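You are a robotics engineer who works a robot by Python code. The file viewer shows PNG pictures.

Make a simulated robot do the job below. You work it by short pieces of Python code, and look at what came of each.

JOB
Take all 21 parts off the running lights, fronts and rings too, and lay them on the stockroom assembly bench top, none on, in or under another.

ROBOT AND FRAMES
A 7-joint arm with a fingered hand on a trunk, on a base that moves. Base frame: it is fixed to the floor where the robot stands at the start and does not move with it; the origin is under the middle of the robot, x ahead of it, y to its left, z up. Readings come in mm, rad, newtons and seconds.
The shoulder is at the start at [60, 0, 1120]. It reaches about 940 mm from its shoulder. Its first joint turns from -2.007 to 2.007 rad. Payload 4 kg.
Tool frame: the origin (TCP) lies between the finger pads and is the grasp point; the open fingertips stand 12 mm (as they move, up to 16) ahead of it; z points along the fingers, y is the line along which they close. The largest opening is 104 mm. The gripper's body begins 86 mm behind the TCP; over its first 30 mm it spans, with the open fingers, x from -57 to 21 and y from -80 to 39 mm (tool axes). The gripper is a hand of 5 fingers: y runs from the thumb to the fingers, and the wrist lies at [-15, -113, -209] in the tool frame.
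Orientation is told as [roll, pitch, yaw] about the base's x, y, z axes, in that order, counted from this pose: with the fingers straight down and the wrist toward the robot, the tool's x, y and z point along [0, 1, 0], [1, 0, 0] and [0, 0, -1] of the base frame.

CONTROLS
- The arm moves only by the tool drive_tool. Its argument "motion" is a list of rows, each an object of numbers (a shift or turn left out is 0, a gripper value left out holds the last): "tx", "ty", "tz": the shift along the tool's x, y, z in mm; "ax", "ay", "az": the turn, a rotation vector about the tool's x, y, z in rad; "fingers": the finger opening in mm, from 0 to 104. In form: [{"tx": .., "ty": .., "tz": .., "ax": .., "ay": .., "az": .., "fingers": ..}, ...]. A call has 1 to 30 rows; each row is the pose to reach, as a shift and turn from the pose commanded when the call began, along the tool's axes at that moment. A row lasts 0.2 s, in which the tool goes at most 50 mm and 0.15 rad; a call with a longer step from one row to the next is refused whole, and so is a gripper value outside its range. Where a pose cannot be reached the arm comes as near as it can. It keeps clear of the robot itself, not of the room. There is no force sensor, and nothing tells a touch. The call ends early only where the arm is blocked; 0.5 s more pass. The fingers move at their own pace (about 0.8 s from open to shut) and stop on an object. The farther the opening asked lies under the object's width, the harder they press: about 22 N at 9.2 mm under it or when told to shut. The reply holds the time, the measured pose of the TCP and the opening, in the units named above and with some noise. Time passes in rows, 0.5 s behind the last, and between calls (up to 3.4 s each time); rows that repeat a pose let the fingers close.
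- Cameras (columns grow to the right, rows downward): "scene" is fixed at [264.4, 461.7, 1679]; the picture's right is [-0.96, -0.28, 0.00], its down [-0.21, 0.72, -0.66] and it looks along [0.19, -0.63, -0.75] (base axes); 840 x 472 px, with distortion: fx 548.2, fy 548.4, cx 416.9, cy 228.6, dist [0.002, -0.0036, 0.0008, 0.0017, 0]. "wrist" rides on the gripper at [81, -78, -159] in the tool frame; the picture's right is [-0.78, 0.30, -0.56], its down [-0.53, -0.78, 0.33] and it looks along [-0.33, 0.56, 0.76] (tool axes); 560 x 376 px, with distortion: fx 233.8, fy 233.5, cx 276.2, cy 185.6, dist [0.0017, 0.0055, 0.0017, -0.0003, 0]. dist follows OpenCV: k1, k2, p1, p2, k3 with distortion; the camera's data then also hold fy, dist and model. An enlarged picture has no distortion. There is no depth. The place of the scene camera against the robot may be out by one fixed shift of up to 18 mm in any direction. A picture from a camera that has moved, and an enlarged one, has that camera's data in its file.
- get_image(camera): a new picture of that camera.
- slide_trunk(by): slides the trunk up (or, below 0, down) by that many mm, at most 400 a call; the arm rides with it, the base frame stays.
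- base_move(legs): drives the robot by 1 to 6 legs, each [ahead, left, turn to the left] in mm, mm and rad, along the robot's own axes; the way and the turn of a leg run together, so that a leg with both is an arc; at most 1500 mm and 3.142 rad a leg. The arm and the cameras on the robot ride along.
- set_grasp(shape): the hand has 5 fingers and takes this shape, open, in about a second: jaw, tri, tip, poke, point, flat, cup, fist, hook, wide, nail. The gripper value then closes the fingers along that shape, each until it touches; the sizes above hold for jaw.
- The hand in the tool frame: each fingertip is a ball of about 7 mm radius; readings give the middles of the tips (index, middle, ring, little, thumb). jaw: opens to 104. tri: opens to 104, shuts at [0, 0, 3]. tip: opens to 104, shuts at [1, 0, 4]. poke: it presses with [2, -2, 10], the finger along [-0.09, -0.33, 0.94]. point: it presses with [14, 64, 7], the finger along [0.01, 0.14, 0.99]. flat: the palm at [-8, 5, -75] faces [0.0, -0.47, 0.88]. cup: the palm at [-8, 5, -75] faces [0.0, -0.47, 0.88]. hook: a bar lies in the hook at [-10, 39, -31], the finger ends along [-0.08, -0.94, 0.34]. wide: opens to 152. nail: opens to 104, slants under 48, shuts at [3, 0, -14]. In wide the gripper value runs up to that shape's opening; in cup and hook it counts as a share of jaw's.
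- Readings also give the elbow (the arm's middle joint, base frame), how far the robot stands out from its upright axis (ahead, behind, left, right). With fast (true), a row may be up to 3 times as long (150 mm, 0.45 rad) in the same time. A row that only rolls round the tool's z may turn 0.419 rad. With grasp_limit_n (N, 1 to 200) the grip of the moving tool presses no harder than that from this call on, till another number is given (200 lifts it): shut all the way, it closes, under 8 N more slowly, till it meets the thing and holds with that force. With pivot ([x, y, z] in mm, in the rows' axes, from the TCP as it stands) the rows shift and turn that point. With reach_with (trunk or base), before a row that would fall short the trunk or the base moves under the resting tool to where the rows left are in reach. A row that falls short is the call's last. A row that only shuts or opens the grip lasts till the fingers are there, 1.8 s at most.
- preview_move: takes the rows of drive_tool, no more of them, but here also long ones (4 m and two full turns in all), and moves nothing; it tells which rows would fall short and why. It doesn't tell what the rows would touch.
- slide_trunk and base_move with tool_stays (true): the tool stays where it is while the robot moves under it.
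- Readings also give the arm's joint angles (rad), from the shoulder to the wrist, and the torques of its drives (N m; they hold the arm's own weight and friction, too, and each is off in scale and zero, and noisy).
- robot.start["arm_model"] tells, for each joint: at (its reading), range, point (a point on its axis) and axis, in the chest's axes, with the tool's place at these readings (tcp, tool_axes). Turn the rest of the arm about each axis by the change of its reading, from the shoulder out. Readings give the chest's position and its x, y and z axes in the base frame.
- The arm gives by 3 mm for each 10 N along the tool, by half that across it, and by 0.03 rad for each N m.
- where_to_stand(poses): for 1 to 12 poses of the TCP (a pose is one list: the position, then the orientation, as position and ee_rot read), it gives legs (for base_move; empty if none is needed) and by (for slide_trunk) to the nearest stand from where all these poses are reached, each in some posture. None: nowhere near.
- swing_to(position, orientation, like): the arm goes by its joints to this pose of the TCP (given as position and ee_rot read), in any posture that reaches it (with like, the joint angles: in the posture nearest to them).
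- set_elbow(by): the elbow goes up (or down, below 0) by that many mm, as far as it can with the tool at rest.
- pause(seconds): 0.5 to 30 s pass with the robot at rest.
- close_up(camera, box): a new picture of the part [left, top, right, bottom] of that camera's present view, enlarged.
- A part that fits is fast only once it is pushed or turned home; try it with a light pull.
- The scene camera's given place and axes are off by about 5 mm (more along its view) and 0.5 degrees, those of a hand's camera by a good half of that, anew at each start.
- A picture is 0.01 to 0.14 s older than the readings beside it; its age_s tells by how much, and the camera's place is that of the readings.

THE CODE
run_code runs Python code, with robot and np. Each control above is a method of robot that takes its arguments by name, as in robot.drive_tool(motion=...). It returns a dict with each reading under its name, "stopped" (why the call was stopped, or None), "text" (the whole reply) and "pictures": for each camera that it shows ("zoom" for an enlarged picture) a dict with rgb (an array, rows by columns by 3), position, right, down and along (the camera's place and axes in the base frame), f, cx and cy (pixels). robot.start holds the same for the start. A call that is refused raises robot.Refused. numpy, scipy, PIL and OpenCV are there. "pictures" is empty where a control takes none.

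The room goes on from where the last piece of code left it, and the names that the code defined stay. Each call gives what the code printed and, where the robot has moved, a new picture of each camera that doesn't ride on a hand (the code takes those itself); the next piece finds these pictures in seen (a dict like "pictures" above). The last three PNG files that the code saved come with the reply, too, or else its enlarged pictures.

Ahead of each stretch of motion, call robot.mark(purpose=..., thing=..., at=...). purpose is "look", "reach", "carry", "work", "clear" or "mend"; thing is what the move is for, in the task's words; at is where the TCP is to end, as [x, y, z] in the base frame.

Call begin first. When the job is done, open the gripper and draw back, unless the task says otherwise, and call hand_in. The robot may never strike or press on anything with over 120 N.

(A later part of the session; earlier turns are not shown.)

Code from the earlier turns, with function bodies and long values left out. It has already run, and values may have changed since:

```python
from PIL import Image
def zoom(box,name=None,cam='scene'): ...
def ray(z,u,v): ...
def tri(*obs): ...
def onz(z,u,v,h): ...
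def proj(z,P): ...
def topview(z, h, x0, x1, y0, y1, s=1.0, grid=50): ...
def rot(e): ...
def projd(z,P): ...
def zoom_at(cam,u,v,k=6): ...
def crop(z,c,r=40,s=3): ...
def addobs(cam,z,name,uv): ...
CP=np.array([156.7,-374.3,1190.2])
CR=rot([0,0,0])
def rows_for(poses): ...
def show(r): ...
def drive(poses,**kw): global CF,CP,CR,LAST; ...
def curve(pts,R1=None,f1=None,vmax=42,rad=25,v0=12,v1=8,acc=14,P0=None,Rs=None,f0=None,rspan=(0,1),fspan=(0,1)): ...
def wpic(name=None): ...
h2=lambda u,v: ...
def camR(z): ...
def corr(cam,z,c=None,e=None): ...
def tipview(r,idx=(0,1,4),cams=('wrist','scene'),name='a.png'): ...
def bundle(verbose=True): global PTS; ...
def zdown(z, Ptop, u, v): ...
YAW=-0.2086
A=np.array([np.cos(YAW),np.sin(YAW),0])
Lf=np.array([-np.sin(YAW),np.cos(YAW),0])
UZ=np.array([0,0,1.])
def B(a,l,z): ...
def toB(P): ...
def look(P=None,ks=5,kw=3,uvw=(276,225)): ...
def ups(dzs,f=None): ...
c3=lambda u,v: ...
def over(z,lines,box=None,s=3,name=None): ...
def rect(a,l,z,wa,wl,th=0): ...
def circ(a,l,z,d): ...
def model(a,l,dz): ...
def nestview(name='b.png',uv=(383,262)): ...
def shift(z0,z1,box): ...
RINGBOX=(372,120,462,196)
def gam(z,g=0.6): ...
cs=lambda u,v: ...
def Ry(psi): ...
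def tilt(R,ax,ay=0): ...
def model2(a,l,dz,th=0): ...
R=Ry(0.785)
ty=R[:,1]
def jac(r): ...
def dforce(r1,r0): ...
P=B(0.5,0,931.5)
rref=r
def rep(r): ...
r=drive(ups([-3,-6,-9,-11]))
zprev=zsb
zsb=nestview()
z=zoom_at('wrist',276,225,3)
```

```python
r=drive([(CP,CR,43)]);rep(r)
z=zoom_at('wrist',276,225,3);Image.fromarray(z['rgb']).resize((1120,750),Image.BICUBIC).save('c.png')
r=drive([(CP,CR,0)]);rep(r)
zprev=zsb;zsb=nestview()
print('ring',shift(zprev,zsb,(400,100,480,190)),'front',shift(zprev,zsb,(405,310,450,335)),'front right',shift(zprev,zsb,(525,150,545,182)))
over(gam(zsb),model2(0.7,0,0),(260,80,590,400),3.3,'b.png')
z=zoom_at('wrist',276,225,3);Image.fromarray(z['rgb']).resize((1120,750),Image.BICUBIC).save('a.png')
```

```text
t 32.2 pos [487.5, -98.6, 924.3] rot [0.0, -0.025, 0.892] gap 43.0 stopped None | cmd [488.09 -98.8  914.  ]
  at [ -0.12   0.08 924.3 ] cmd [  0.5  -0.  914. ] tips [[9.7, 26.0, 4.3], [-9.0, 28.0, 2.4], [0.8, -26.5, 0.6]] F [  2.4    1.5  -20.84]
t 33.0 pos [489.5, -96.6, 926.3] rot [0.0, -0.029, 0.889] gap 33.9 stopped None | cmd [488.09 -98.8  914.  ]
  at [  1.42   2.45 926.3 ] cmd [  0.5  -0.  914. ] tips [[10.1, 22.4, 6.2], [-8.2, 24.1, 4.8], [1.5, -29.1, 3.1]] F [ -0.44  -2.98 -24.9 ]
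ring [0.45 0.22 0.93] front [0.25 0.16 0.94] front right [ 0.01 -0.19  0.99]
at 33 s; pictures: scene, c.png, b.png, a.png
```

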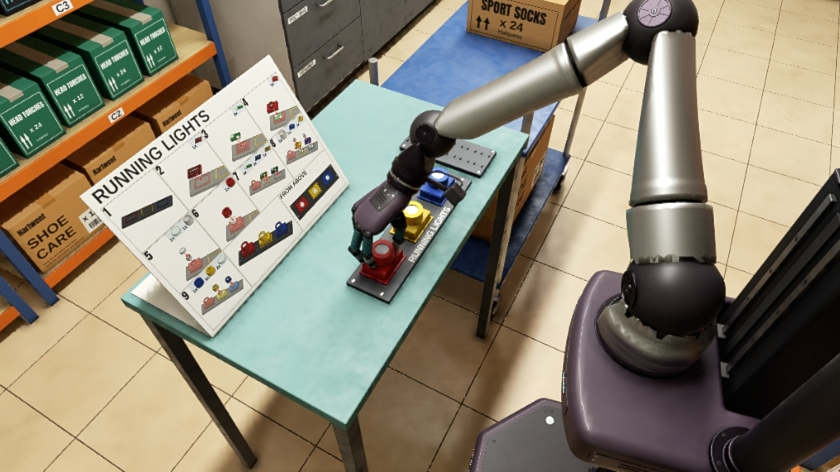

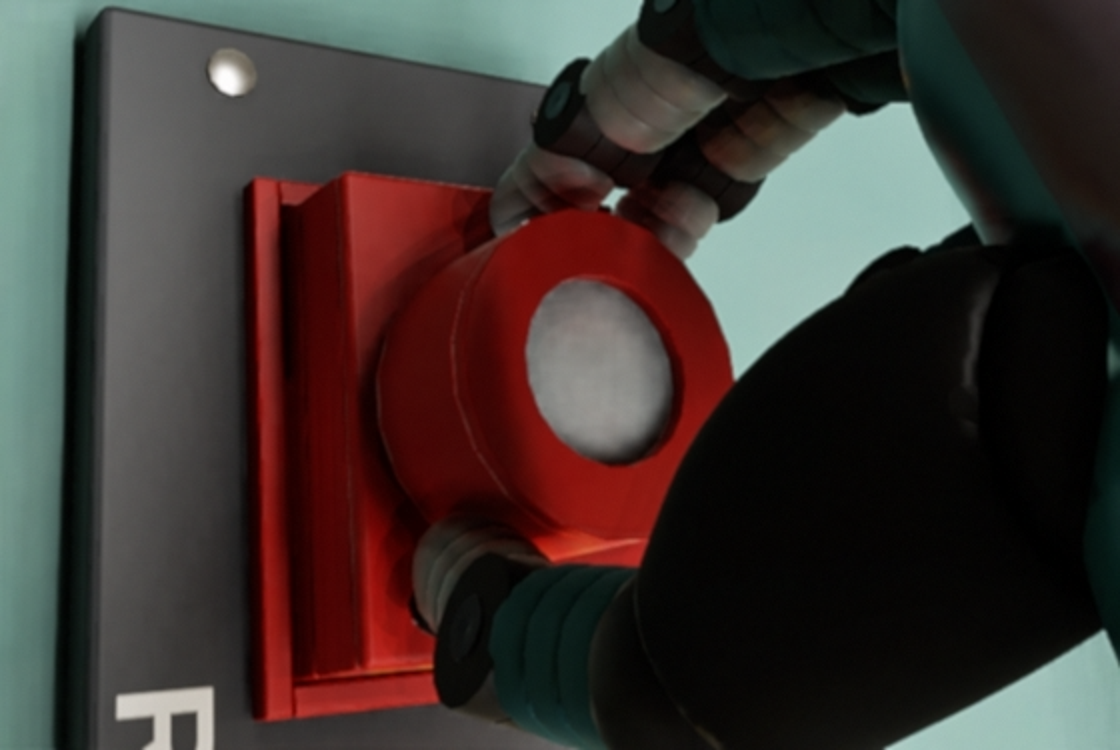

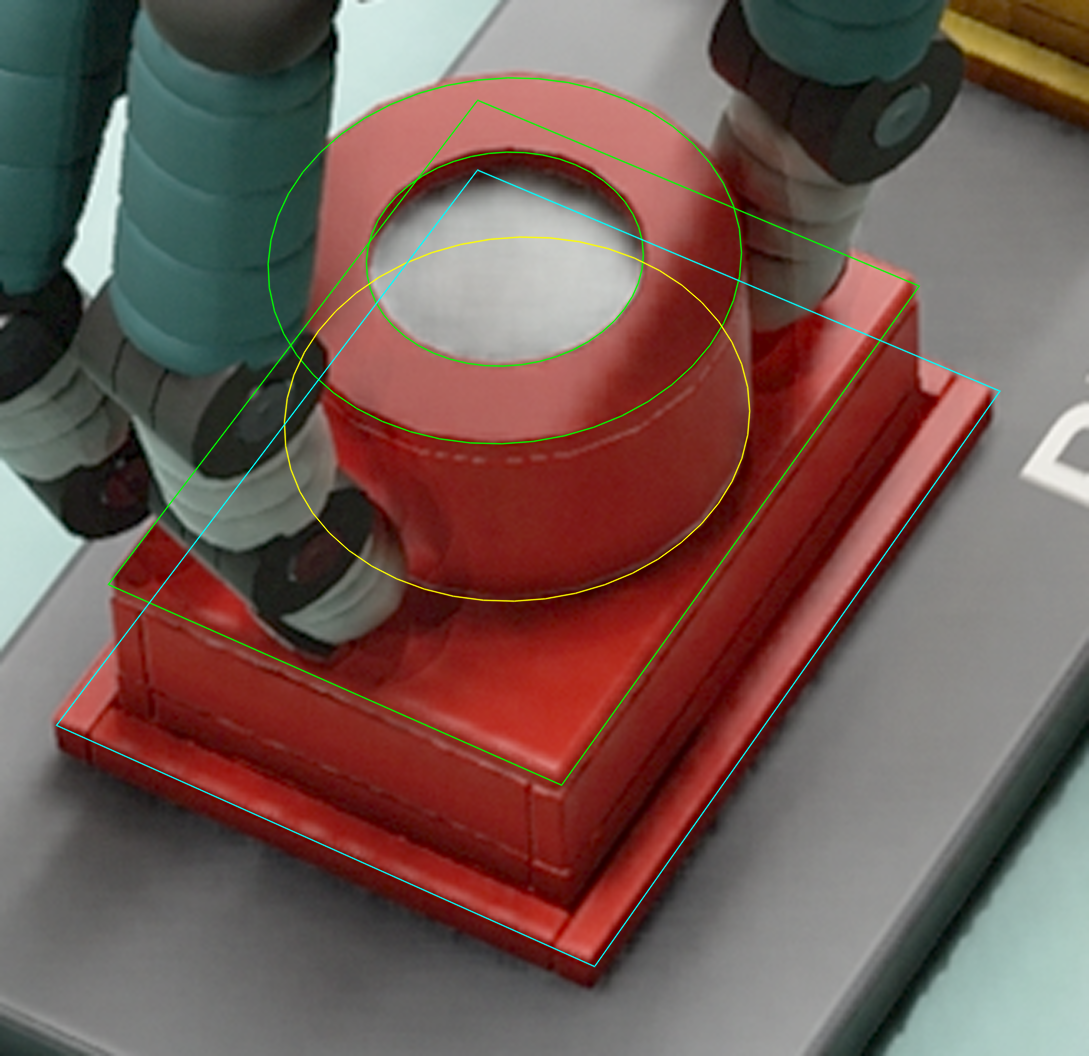

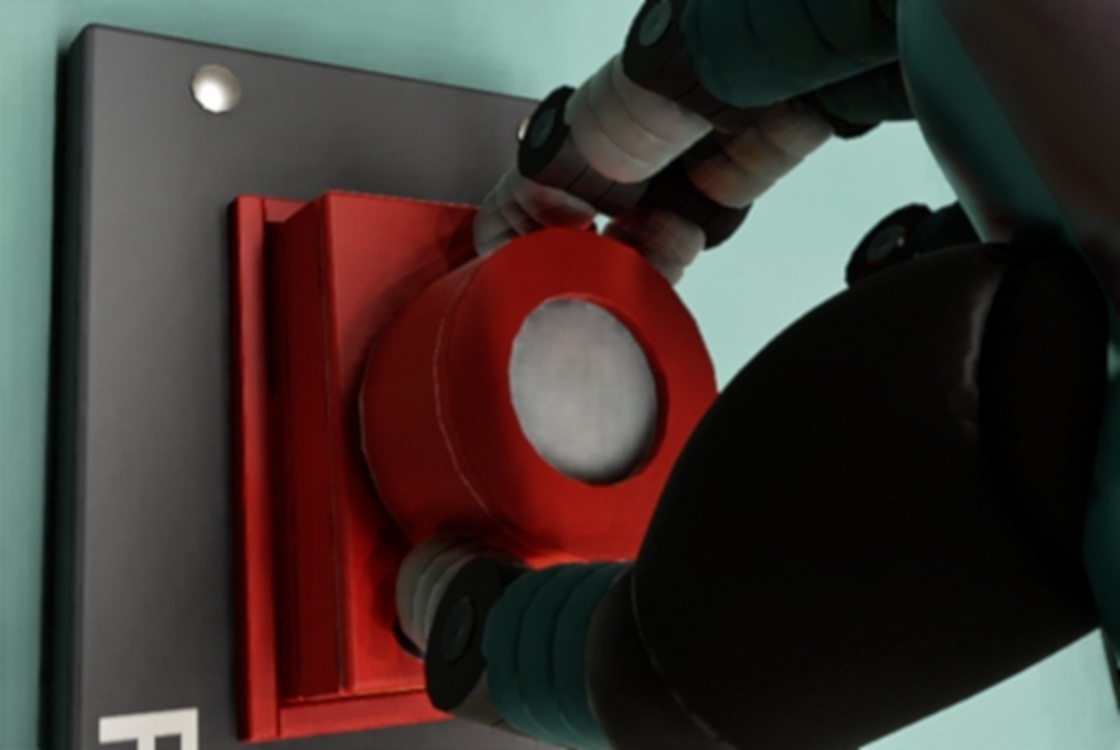

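```python
r=drive(ups([3,6,9,12,14.5]));rep(r)
zprev=zsb;zsb=nestview()
print('ring',shift(zprev,zsb,(400,100,480,190)),'front',shift(zprev,zsb,(405,310,450,335)),'front right',shift(zprev,zsb,(525,150,545,182)))
over(gam(zsb),model2(0.7,0,0),(260,80,590,400),3.3,'b.png')
z=zoom_at('wrist',276,225,3);Image.fromarray(z['rgb']).resize((1120,750),Image.BICUBIC).save('a.png')
```

```text
t 34.4 pos [488.7, -97.1, 926.9] rot [0.004, -0.031, 0.892] gap 30.6 stopped None | cmd [488.09 -98.8  928.5 ]
  at [  0.74   1.79 926.9 ] cmd [  0.5  -0.  928.5] tips [[9.4, 20.9, 2.9], [-8.7, 22.1, 3.7], [0.8, -28.2, 2.6]] F [-0.35 -1.49  4.25]
ring [ 5.12 -5.44  0.85] front [ 3.78 -5.8   0.94] front right [ 3.27 -2.64  0.97]
at 35 s; pictures: scene, b.png, a.png
```

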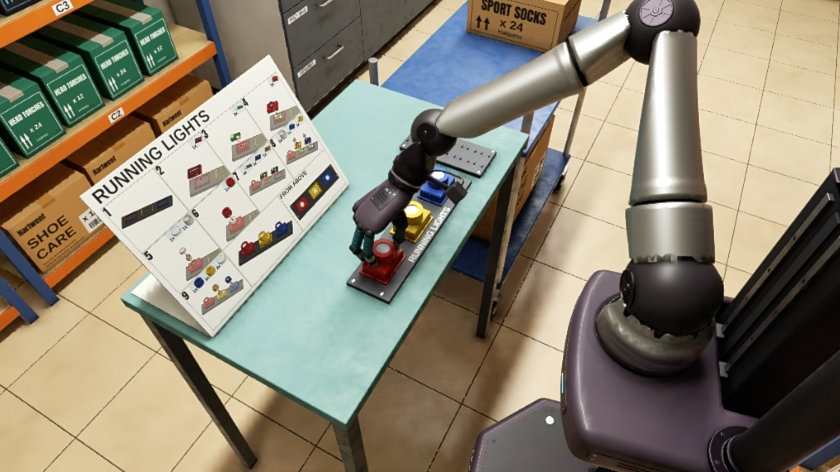

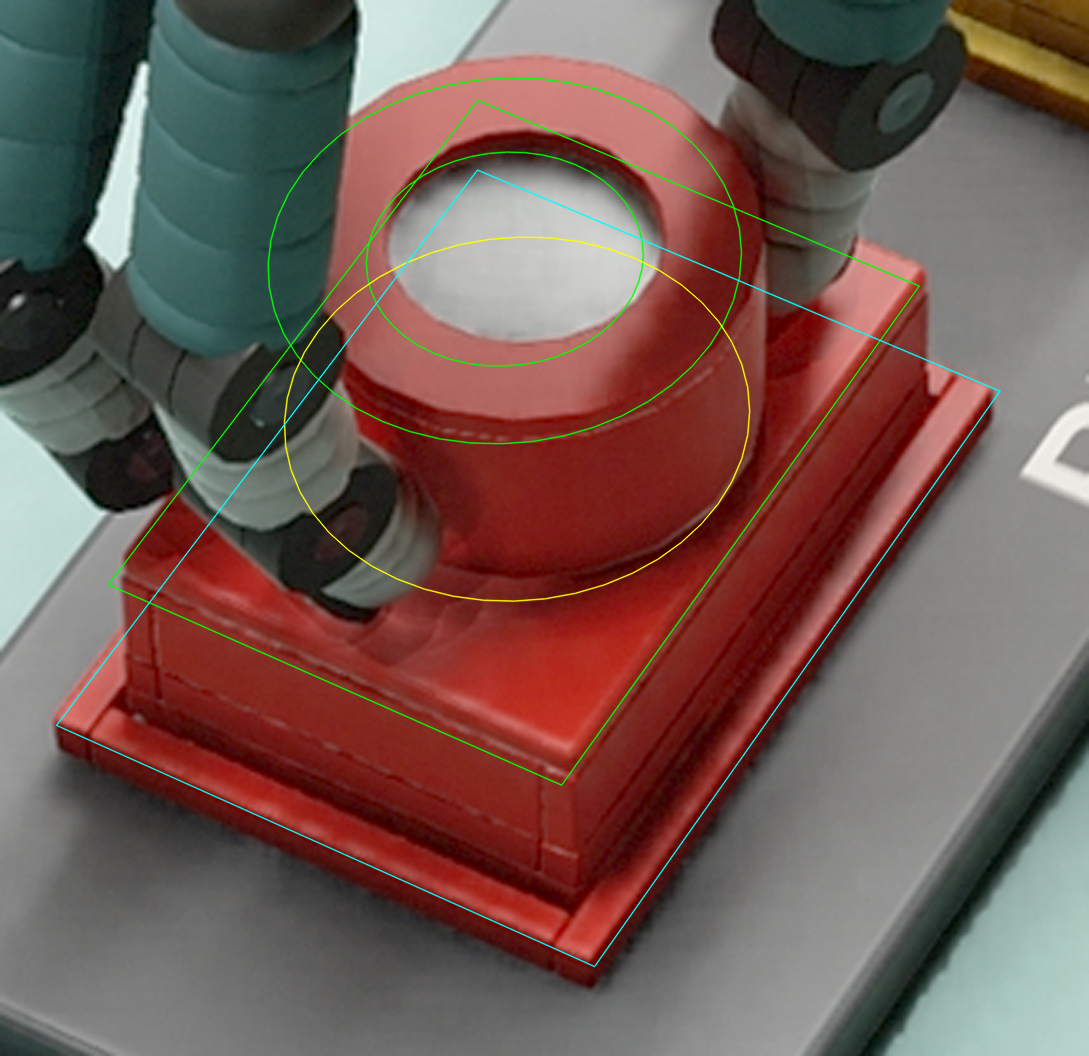

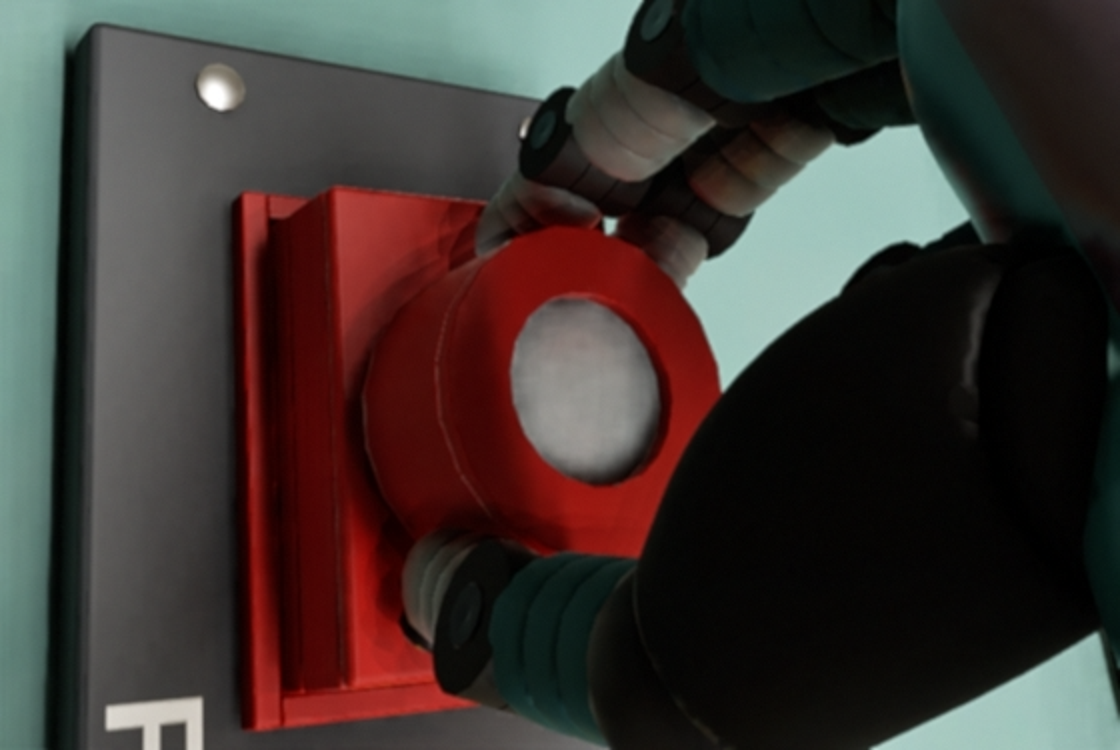

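```python
robot.mark(purpose='reach',thing='red front',at=list(B(0.5,0,913)))
P=B(0.5,0,926)
r=drive([(P+CR[:,1]*1.0,CR,None),(P+CR[:,1]*1.0,CR,50)])
rows=[]
for p,zz in ((1.05,929),(0.92,931),(0.78,931),(0.64,931),(0.5,931),(0.37,931),(0.26,929),(0.2,924),(0.2,918),(0.2,913)):
    rows.append((B(0.5,0,zz),Ry(p),68))
r=drive(rows);rref=r;rep(r)
zsb=nestview()
over(gam(zsb),model2(0.7,0,0),(260,80,590,400),3.3,'b.png')
z=zoom_at('wrist',276,225,3);Image.fromarray(z['rgb']).resize((1120,750),Image.BICUBIC).save('a.png')
```

```text
t 36.2 pos [488.8, -97.0, 926.7] rot [0.002, -0.028, 0.892] gap 51.1 stopped None | cmd [488.72 -98.03 926.03]
t 39.2 pos [487.5, -98.4, 912.9] rot [0.0, 0.005, -0.009] gap 68.8 stopped None | cmd [488.09 -98.8  913.  ]
  at [ -0.16   0.27 912.9 ] cmd [  0.5  -0.  913. ] tips [[7.5, 40.8, 4.4], [-9.0, 40.8, 3.4], [0.0, -42.1, 2.6]] F [0. 0. 0.]
at 39 s; pictures: scene, b.png, a.png
```

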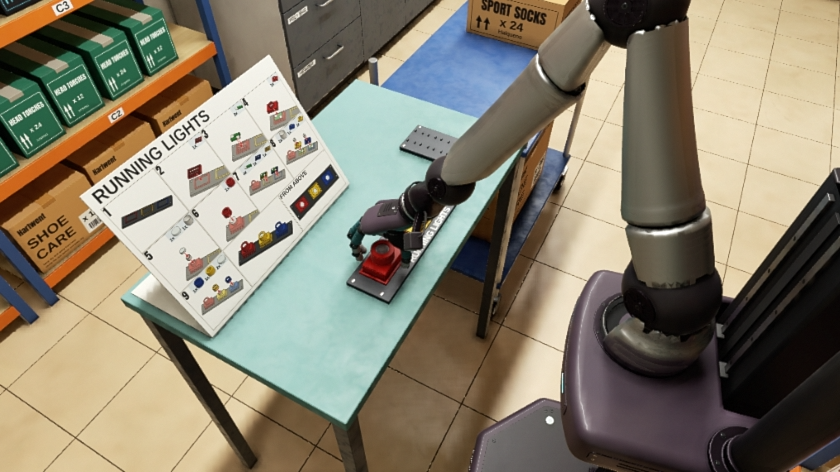

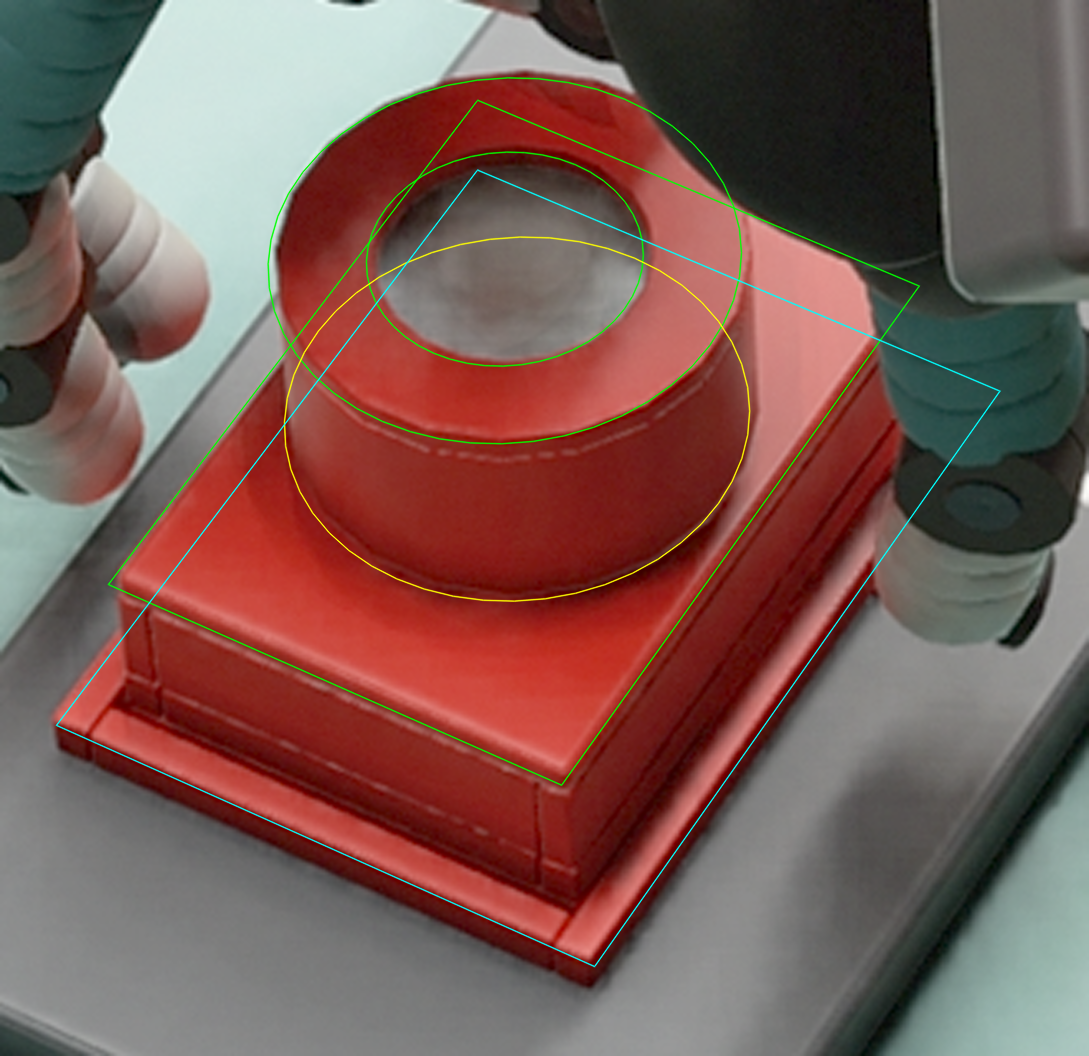

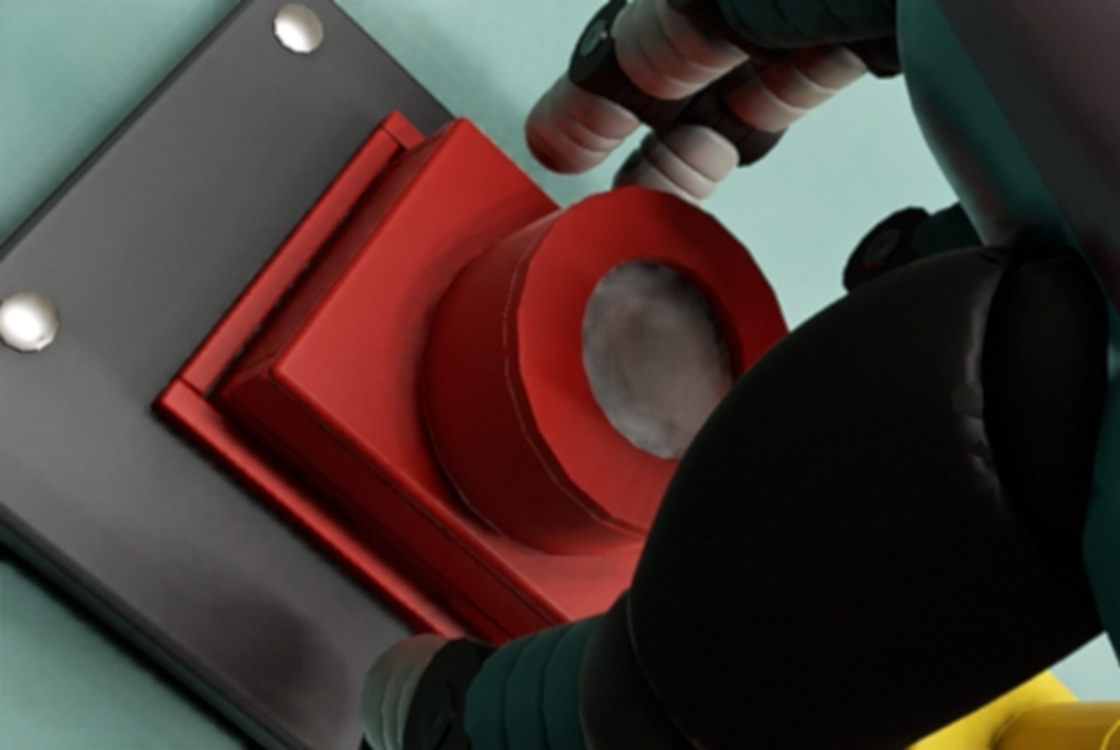

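```python
def dwrench(r1,r0):
    J,_=jac(r1);dt=np.array(r1['joint torques'])-np.array(r0['joint torques'])
    w=1/np.array([.8,.8,.6,.6,.12,.15,.06]);M=np.c_[J[:,:3],J[:,5]]
    F=np.linalg.lstsq(M*w[:,None],dt*w,rcond=None)[0]
    return np.array([F[:3]@A,F[:3]@Lf,F[2],F[3]])
def rep(r): print('  at',toB(r['position']),'cmd',toB(CP),'psi',round(r['ee_rot'][2]-YAW,3),'tips',[r['fingertips'][i] for i in (0,1,4)],'F',dwrench(r,rref),r['joint torques'])
robot.mark(purpose='work',thing='red front',at=list(B(0.5,0,920)))
P=B(0.5,0,912.3)
r=drive([(P,CR,60),(P,CR,0)]);rref=r;rep(r)
z0=nestview('c.png')
r=drive([(P,Ry(p),None) for p in (0.25,0.3,0.35,0.4)]);rep(r)
zsb=nestview()
over(gam(zsb),model2(0.7,0,0),(260,80,590,400),3.3,'b.png')
z=zoom_at('wrist',276,235,3);Image.fromarray(z['rgb']).resize((1120,750),Image.BICUBIC).save('a.png')
```

```text
t 40.7 pos [489.6, -98.6, 912.2] rot [0.0, 0.003, -0.009] gap 45.3 stopped None | cmd [488.09 -98.8  912.3 ]
  at [  1.94   0.51 912.2 ] cmd [  0.5  -0.  912.3] psi 0.2 tips [[9.4, 29.9, 4.6], [-9.2, 26.4, 3.5], [0.1, -31.3, 3.3]] F [0. 0. 0. 0.] [1.43, -12.48, 2.28, -2.64, 0.1, -0.5, 0.11]
t 42.1 pos [489.4, -101.0, 913.8] rot [0.0, 0.003, 0.169] gap 39.7 stopped None | cmd [488.09 -98.8  912.3 ]
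  at [  2.24  -1.88 913.8 ] cmd [  0.5  -0.  912.3] psi 0.378 tips [[6.7, 31.0, 3.7], [-10.1, 24.0, 4.1], [5.7, -30.2, 3.4]] F [-2.04  1.01  1.82  0.55] [0.77, -12.37, 3.48, -1.95, -0.16, 0.05, -0.3]
at 42 s; pictures: scene, c.png, b.png, a.png
```

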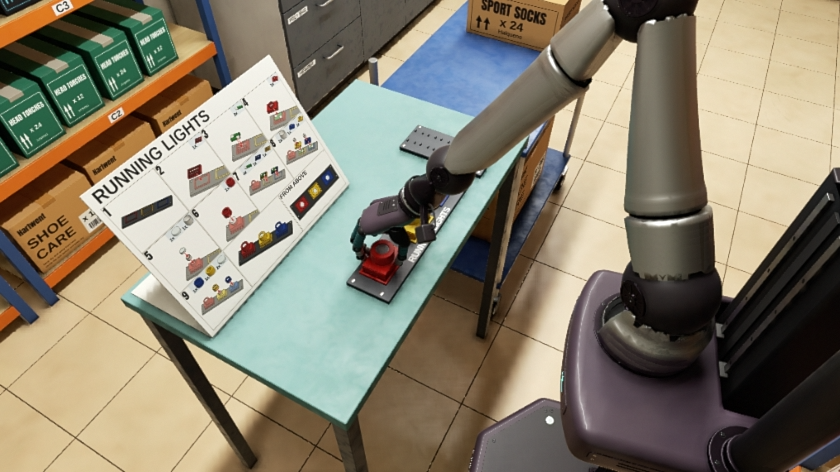

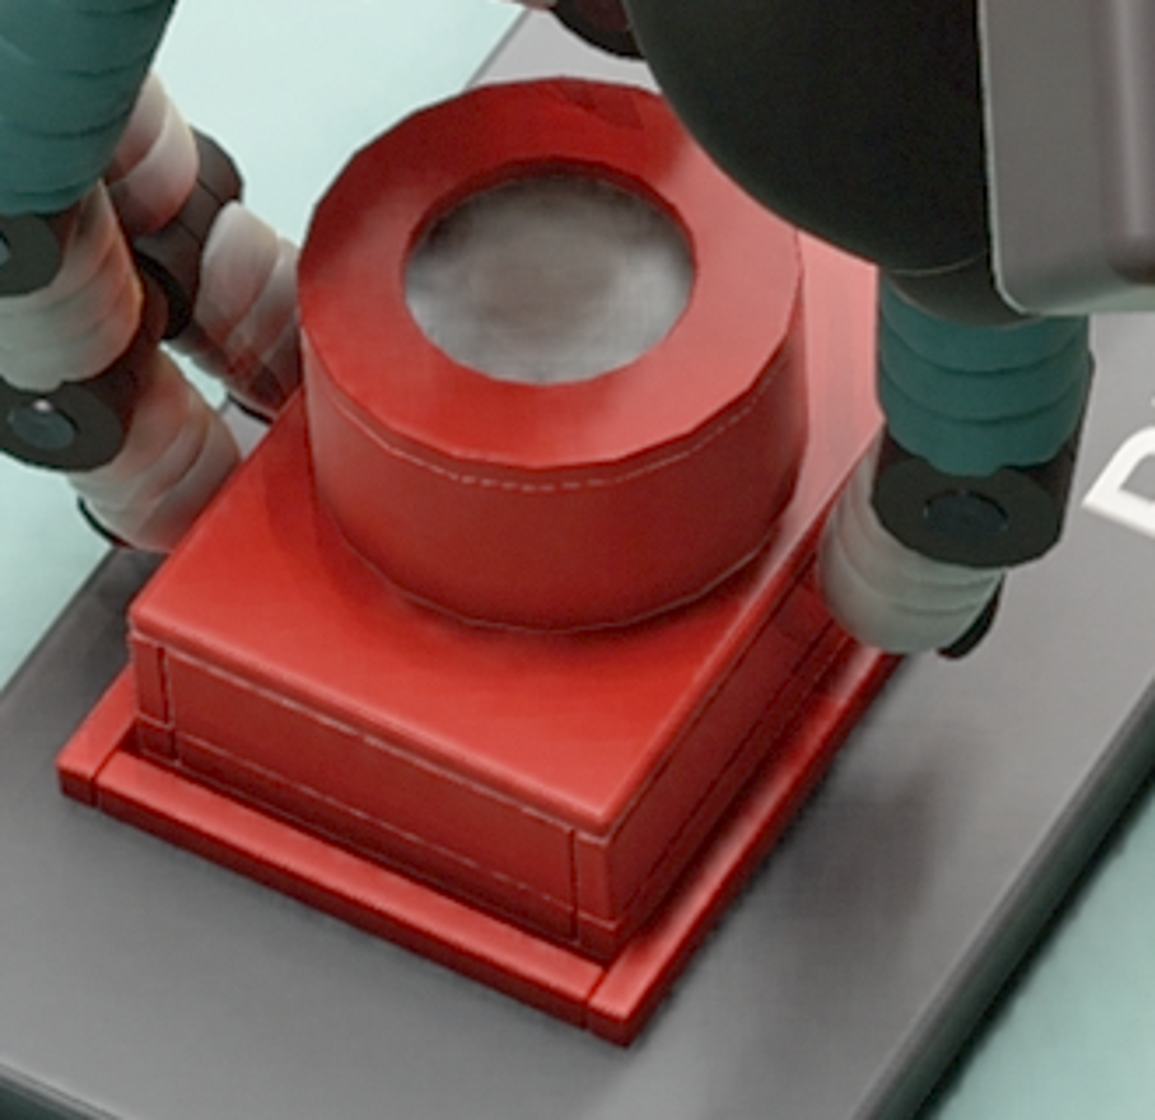

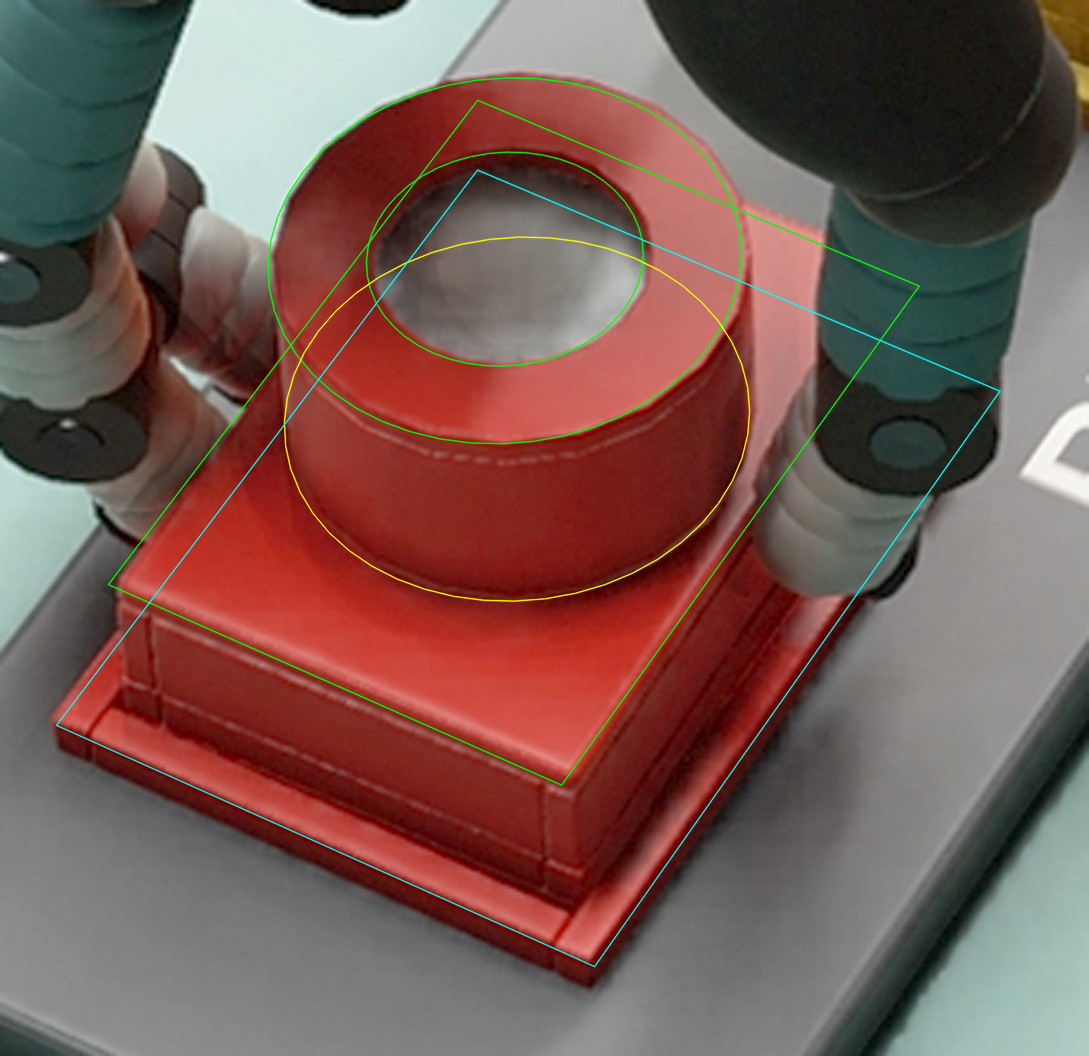

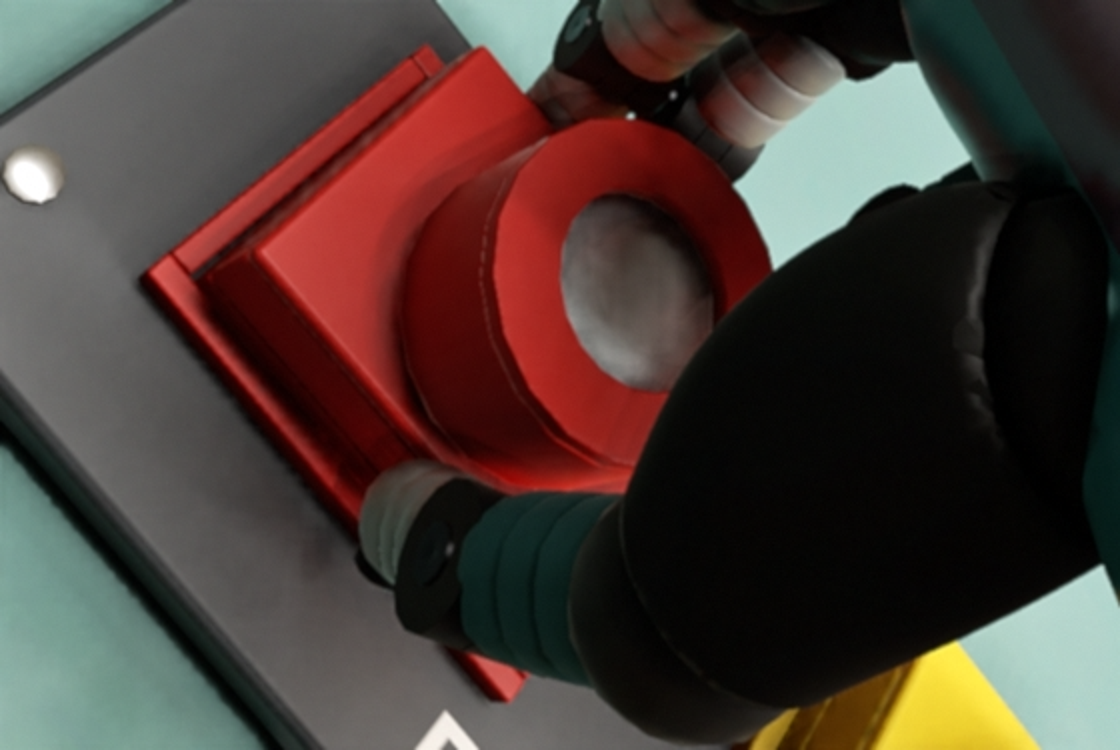

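```python
def seam(name='b.png',uv=(383,262),box=(260,190,480,380),s=5):
    z=corr('scene',zoom_at('scene',*uv,6));over(gam(z,0.5),[],box,s,name);return z
z0=zsb
r=drive([(P+UZ*d,Ry(p),None) for p,d in ((0.44,0.5),(0.48,2),(0.51,3.5),(0.53,5))]);rep(r)
zsb=seam()
SEAMB=(400,330,450,352)
print('ring',shift(z0,zsb,(400,100,470,190)),'front',shift(z0,zsb,(405,305,450,325)),'left',shift(z0,zsb,(288,240,315,270)))
```

```text
t 43.3 pos [488.5, -101.6, 914.3] rot [0.003, 0.003, 0.282] gap 40.6 stopped None | cmd [488.09 -98.8  917.3 ]
  at [  1.48  -2.65 914.3 ] cmd [  0.5  -0.  917.3] psi 0.491 tips [[7.5, 33.5, 4.1], [-10.1, 24.0, 4.1], [5.7, -30.2, 3.4]] F [-4.66  1.71 11.35  1.26] [0.17, -14.15, 6.12, -2.53, -0.43, 0.21, -0.74]
ring [ 0.58 -1.76  0.83] front [ 2.82 -1.2   0.97] left [11.88  4.06  0.55]
at 44 s; pictures: scene, b.png
```

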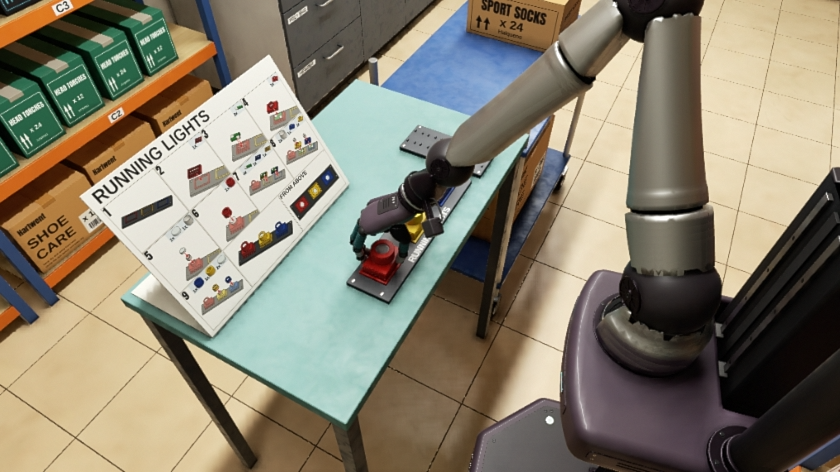

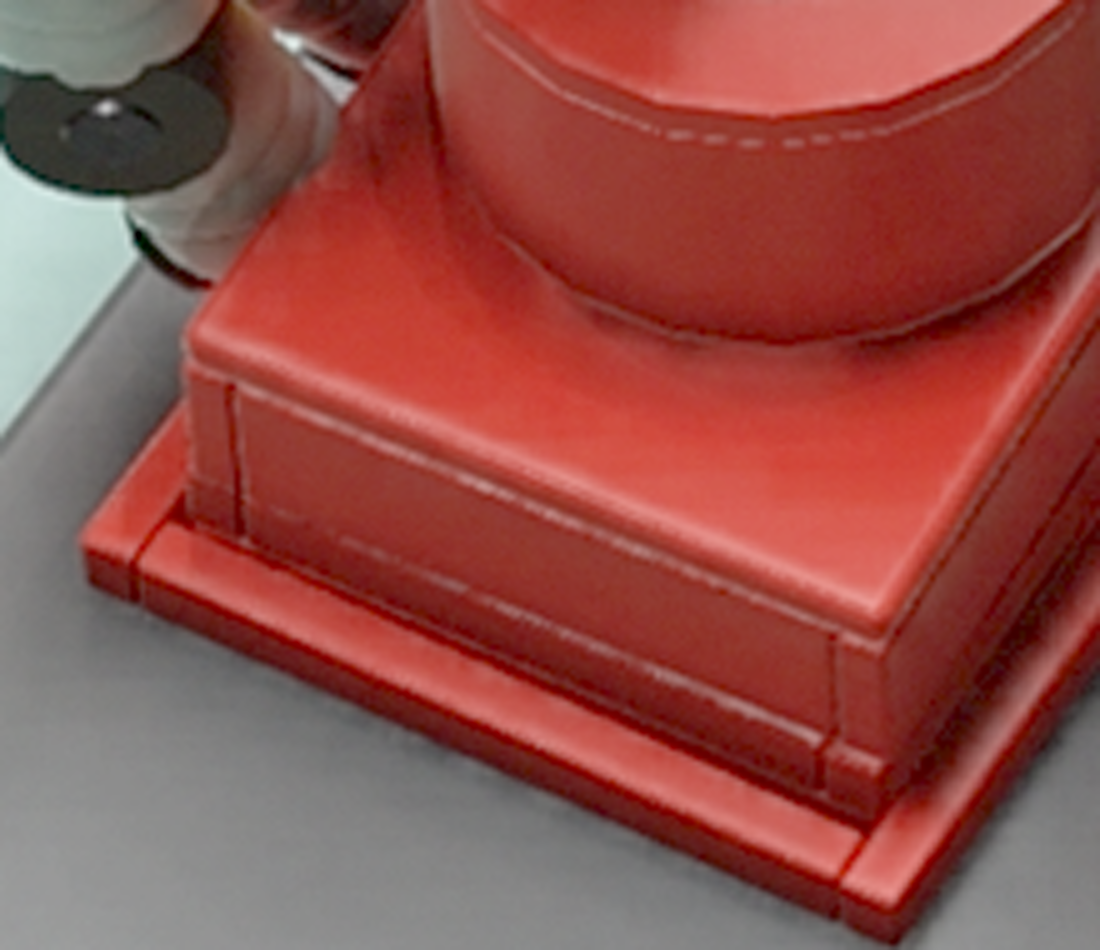

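```python
z0=zsb
r=drive(ups([1.5,3]));rep(r)
zsb=seam()
print('ring',shift(z0,zsb,(400,100,470,190)),'front',shift(z0,zsb,(405,305,450,325)))
```

```text
t 44.4 pos [487.9, -102.2, 915.2] rot [0.003, 0.004, 0.279] gap 40.0 stopped None | cmd [488.09 -98.8  920.3 ]
  at [  1.02  -3.36 915.2 ] cmd [  0.5  -0.  920.3] psi 0.488 tips [[7.6, 34.1, 4.7], [-9.3, 25.2, 5.4], [5.7, -30.2, 3.4]] F [-8.23  2.67 18.01  1.21] [-0.12, -15.61, 7.43, -1.85, -0.22, 0.42, -0.59]
ring [ 0.64 -0.3   0.96] front [ 0.37 -0.32  0.97]
at 44 s; pictures: scene, b.png
```

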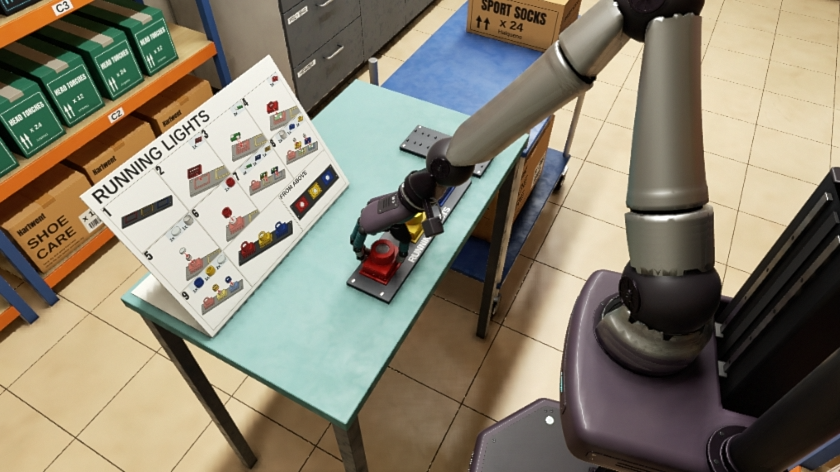

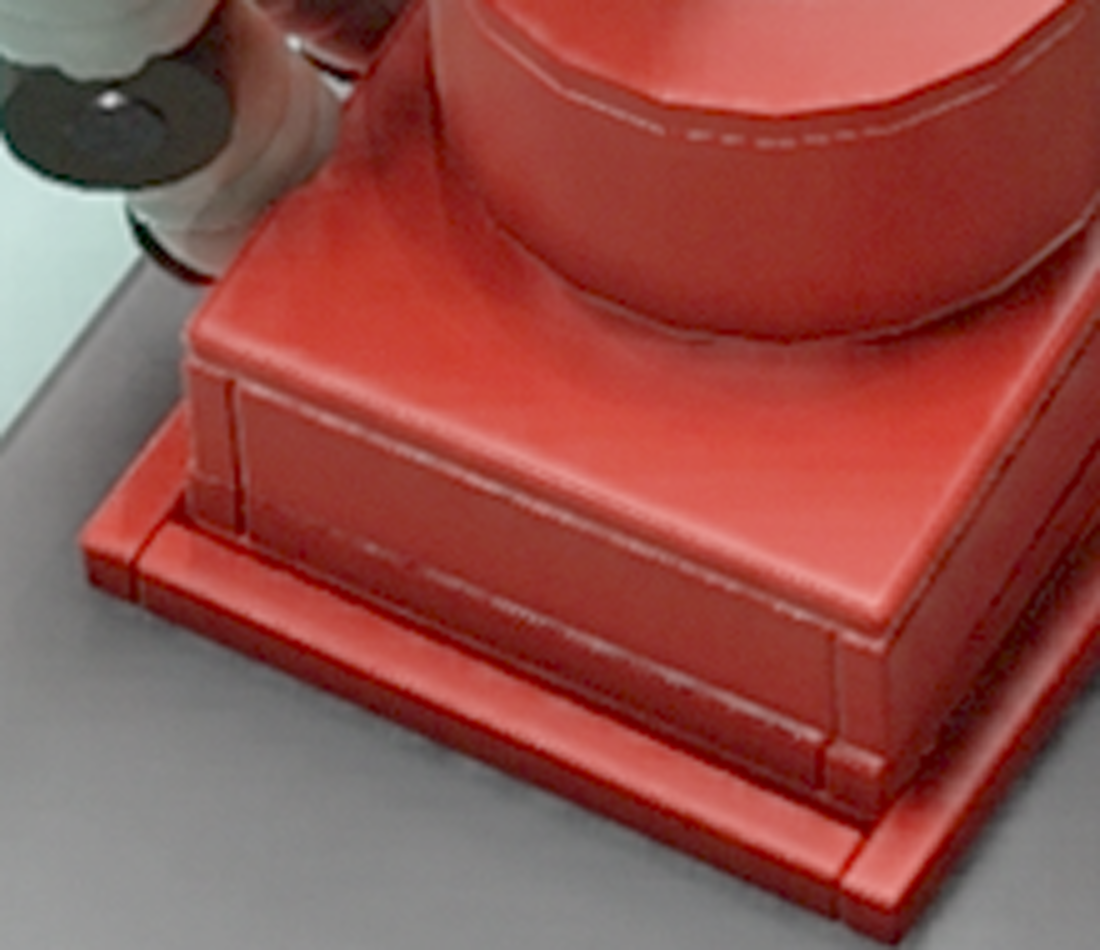

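```python
z0=zsb
r=drive([(P+UZ*d,Ry(p),None) for p,d in ((0.5,7),(0.45,6),(0.4,5.5),(0.35,5),(0.3,4.5))]);rep(r)
zsb=seam()
print('ring',shift(z0,zsb,(400,100,470,190)),'front',shift(z0,zsb,(405,305,450,325)))
z=zoom_at('wrist',250,225,4);Image.fromarray(gam(z)['rgb']).resize((1120,750),Image.BICUBIC).save('a.png')
```

```text
t 45.9 pos [488.1, -99.7, 914.4] rot [0.003, 0.005, 0.069] gap 38.9 stopped None | cmd [488.09 -98.8  916.8 ]
  at [  0.7   -0.87 914.4 ] cmd [  0.5  -0.  916.8] psi 0.278 tips [[10.7, 31.1, 4.1], [-6.9, 26.3, 5.6], [-1.6, -29.9, 3.1]] F [-0.69 -0.47  4.79  0.62] [0.48, -14.26, 3.04, -3.5, -0.23, -0.63, -0.4]
ring [-2.58 -2.74  0.59] front [-1.29 -3.69  0.94]
at 46 s; pictures: scene, b.png, a.png
```

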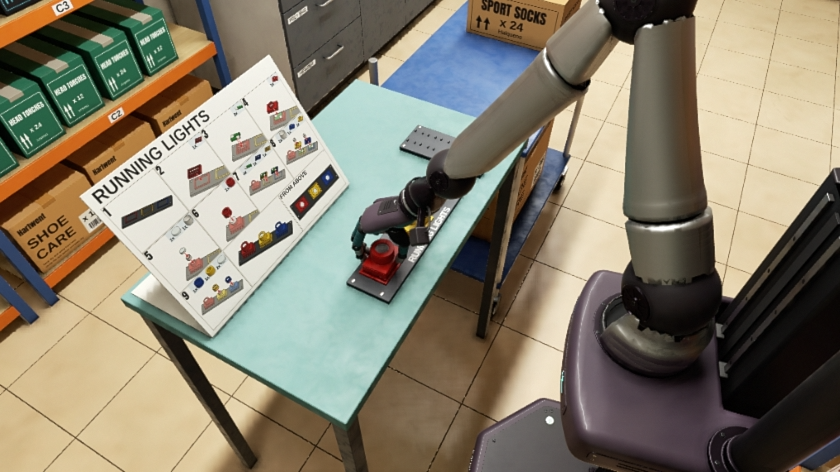

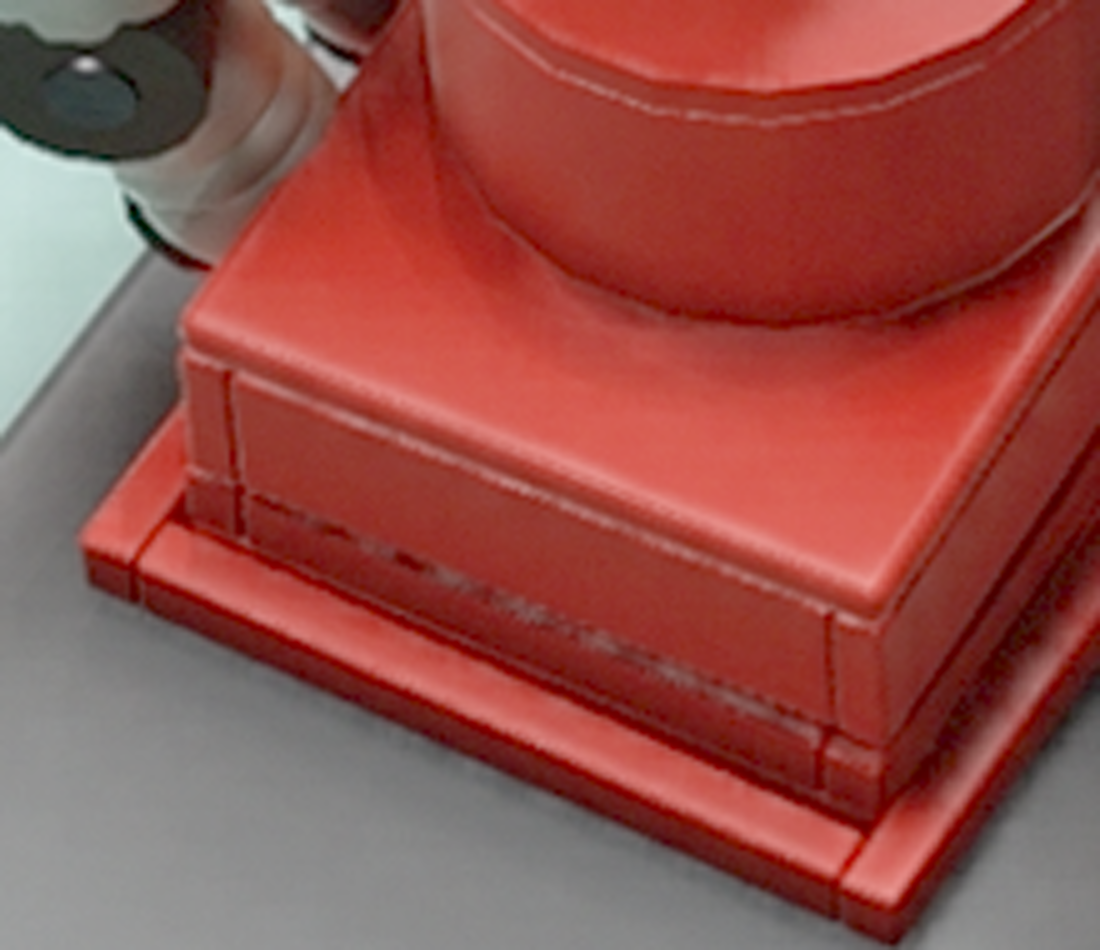

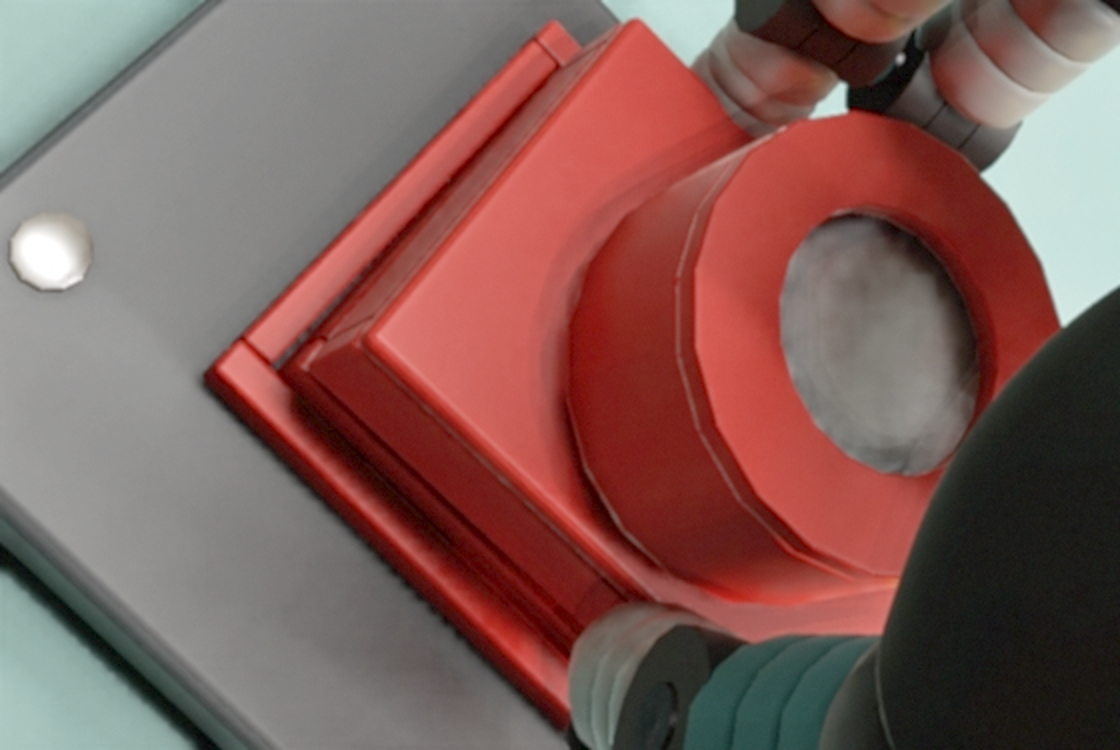

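```python
z0=zsb
r=drive([(P+UZ*d,Ry(p),None) for p,d in ((0.26,5),(0.22,6),(0.19,7),(0.18,8.5))]);rep(r)
zsb=seam()
print('ring',shift(z0,zsb,(400,100,470,190)),'front',shift(z0,zsb,(405,305,450,325)))
z=zoom_at('wrist',250,225,4);Image.fromarray(gam(z)['rgb']).resize((1120,750),Image.BICUBIC).save('a.png')
```

```text
t 47.3 pos [489.5, -100.6, 921.9] rot [0.004, 0.003, -0.029] gap 38.9 stopped None | cmd [488.09 -98.8  920.8 ]
  at [  2.25  -1.47 921.9 ] cmd [  0.5  -0.  920.8] psi 0.18 tips [[10.0, 28.5, 3.3], [-8.2, 26.2, 4.3], [-6.2, -31.5, 3.2]] F [ 0.53 -0.47  0.74 -0.02] [1.52, -12.91, 2.07, -3.3, 0.11, -0.7, 0.12]
ring [  3.7  -21.63   0.56] front [ 14.55 -23.23   0.86]
at 47 s; pictures: scene, b.png, a.png
```

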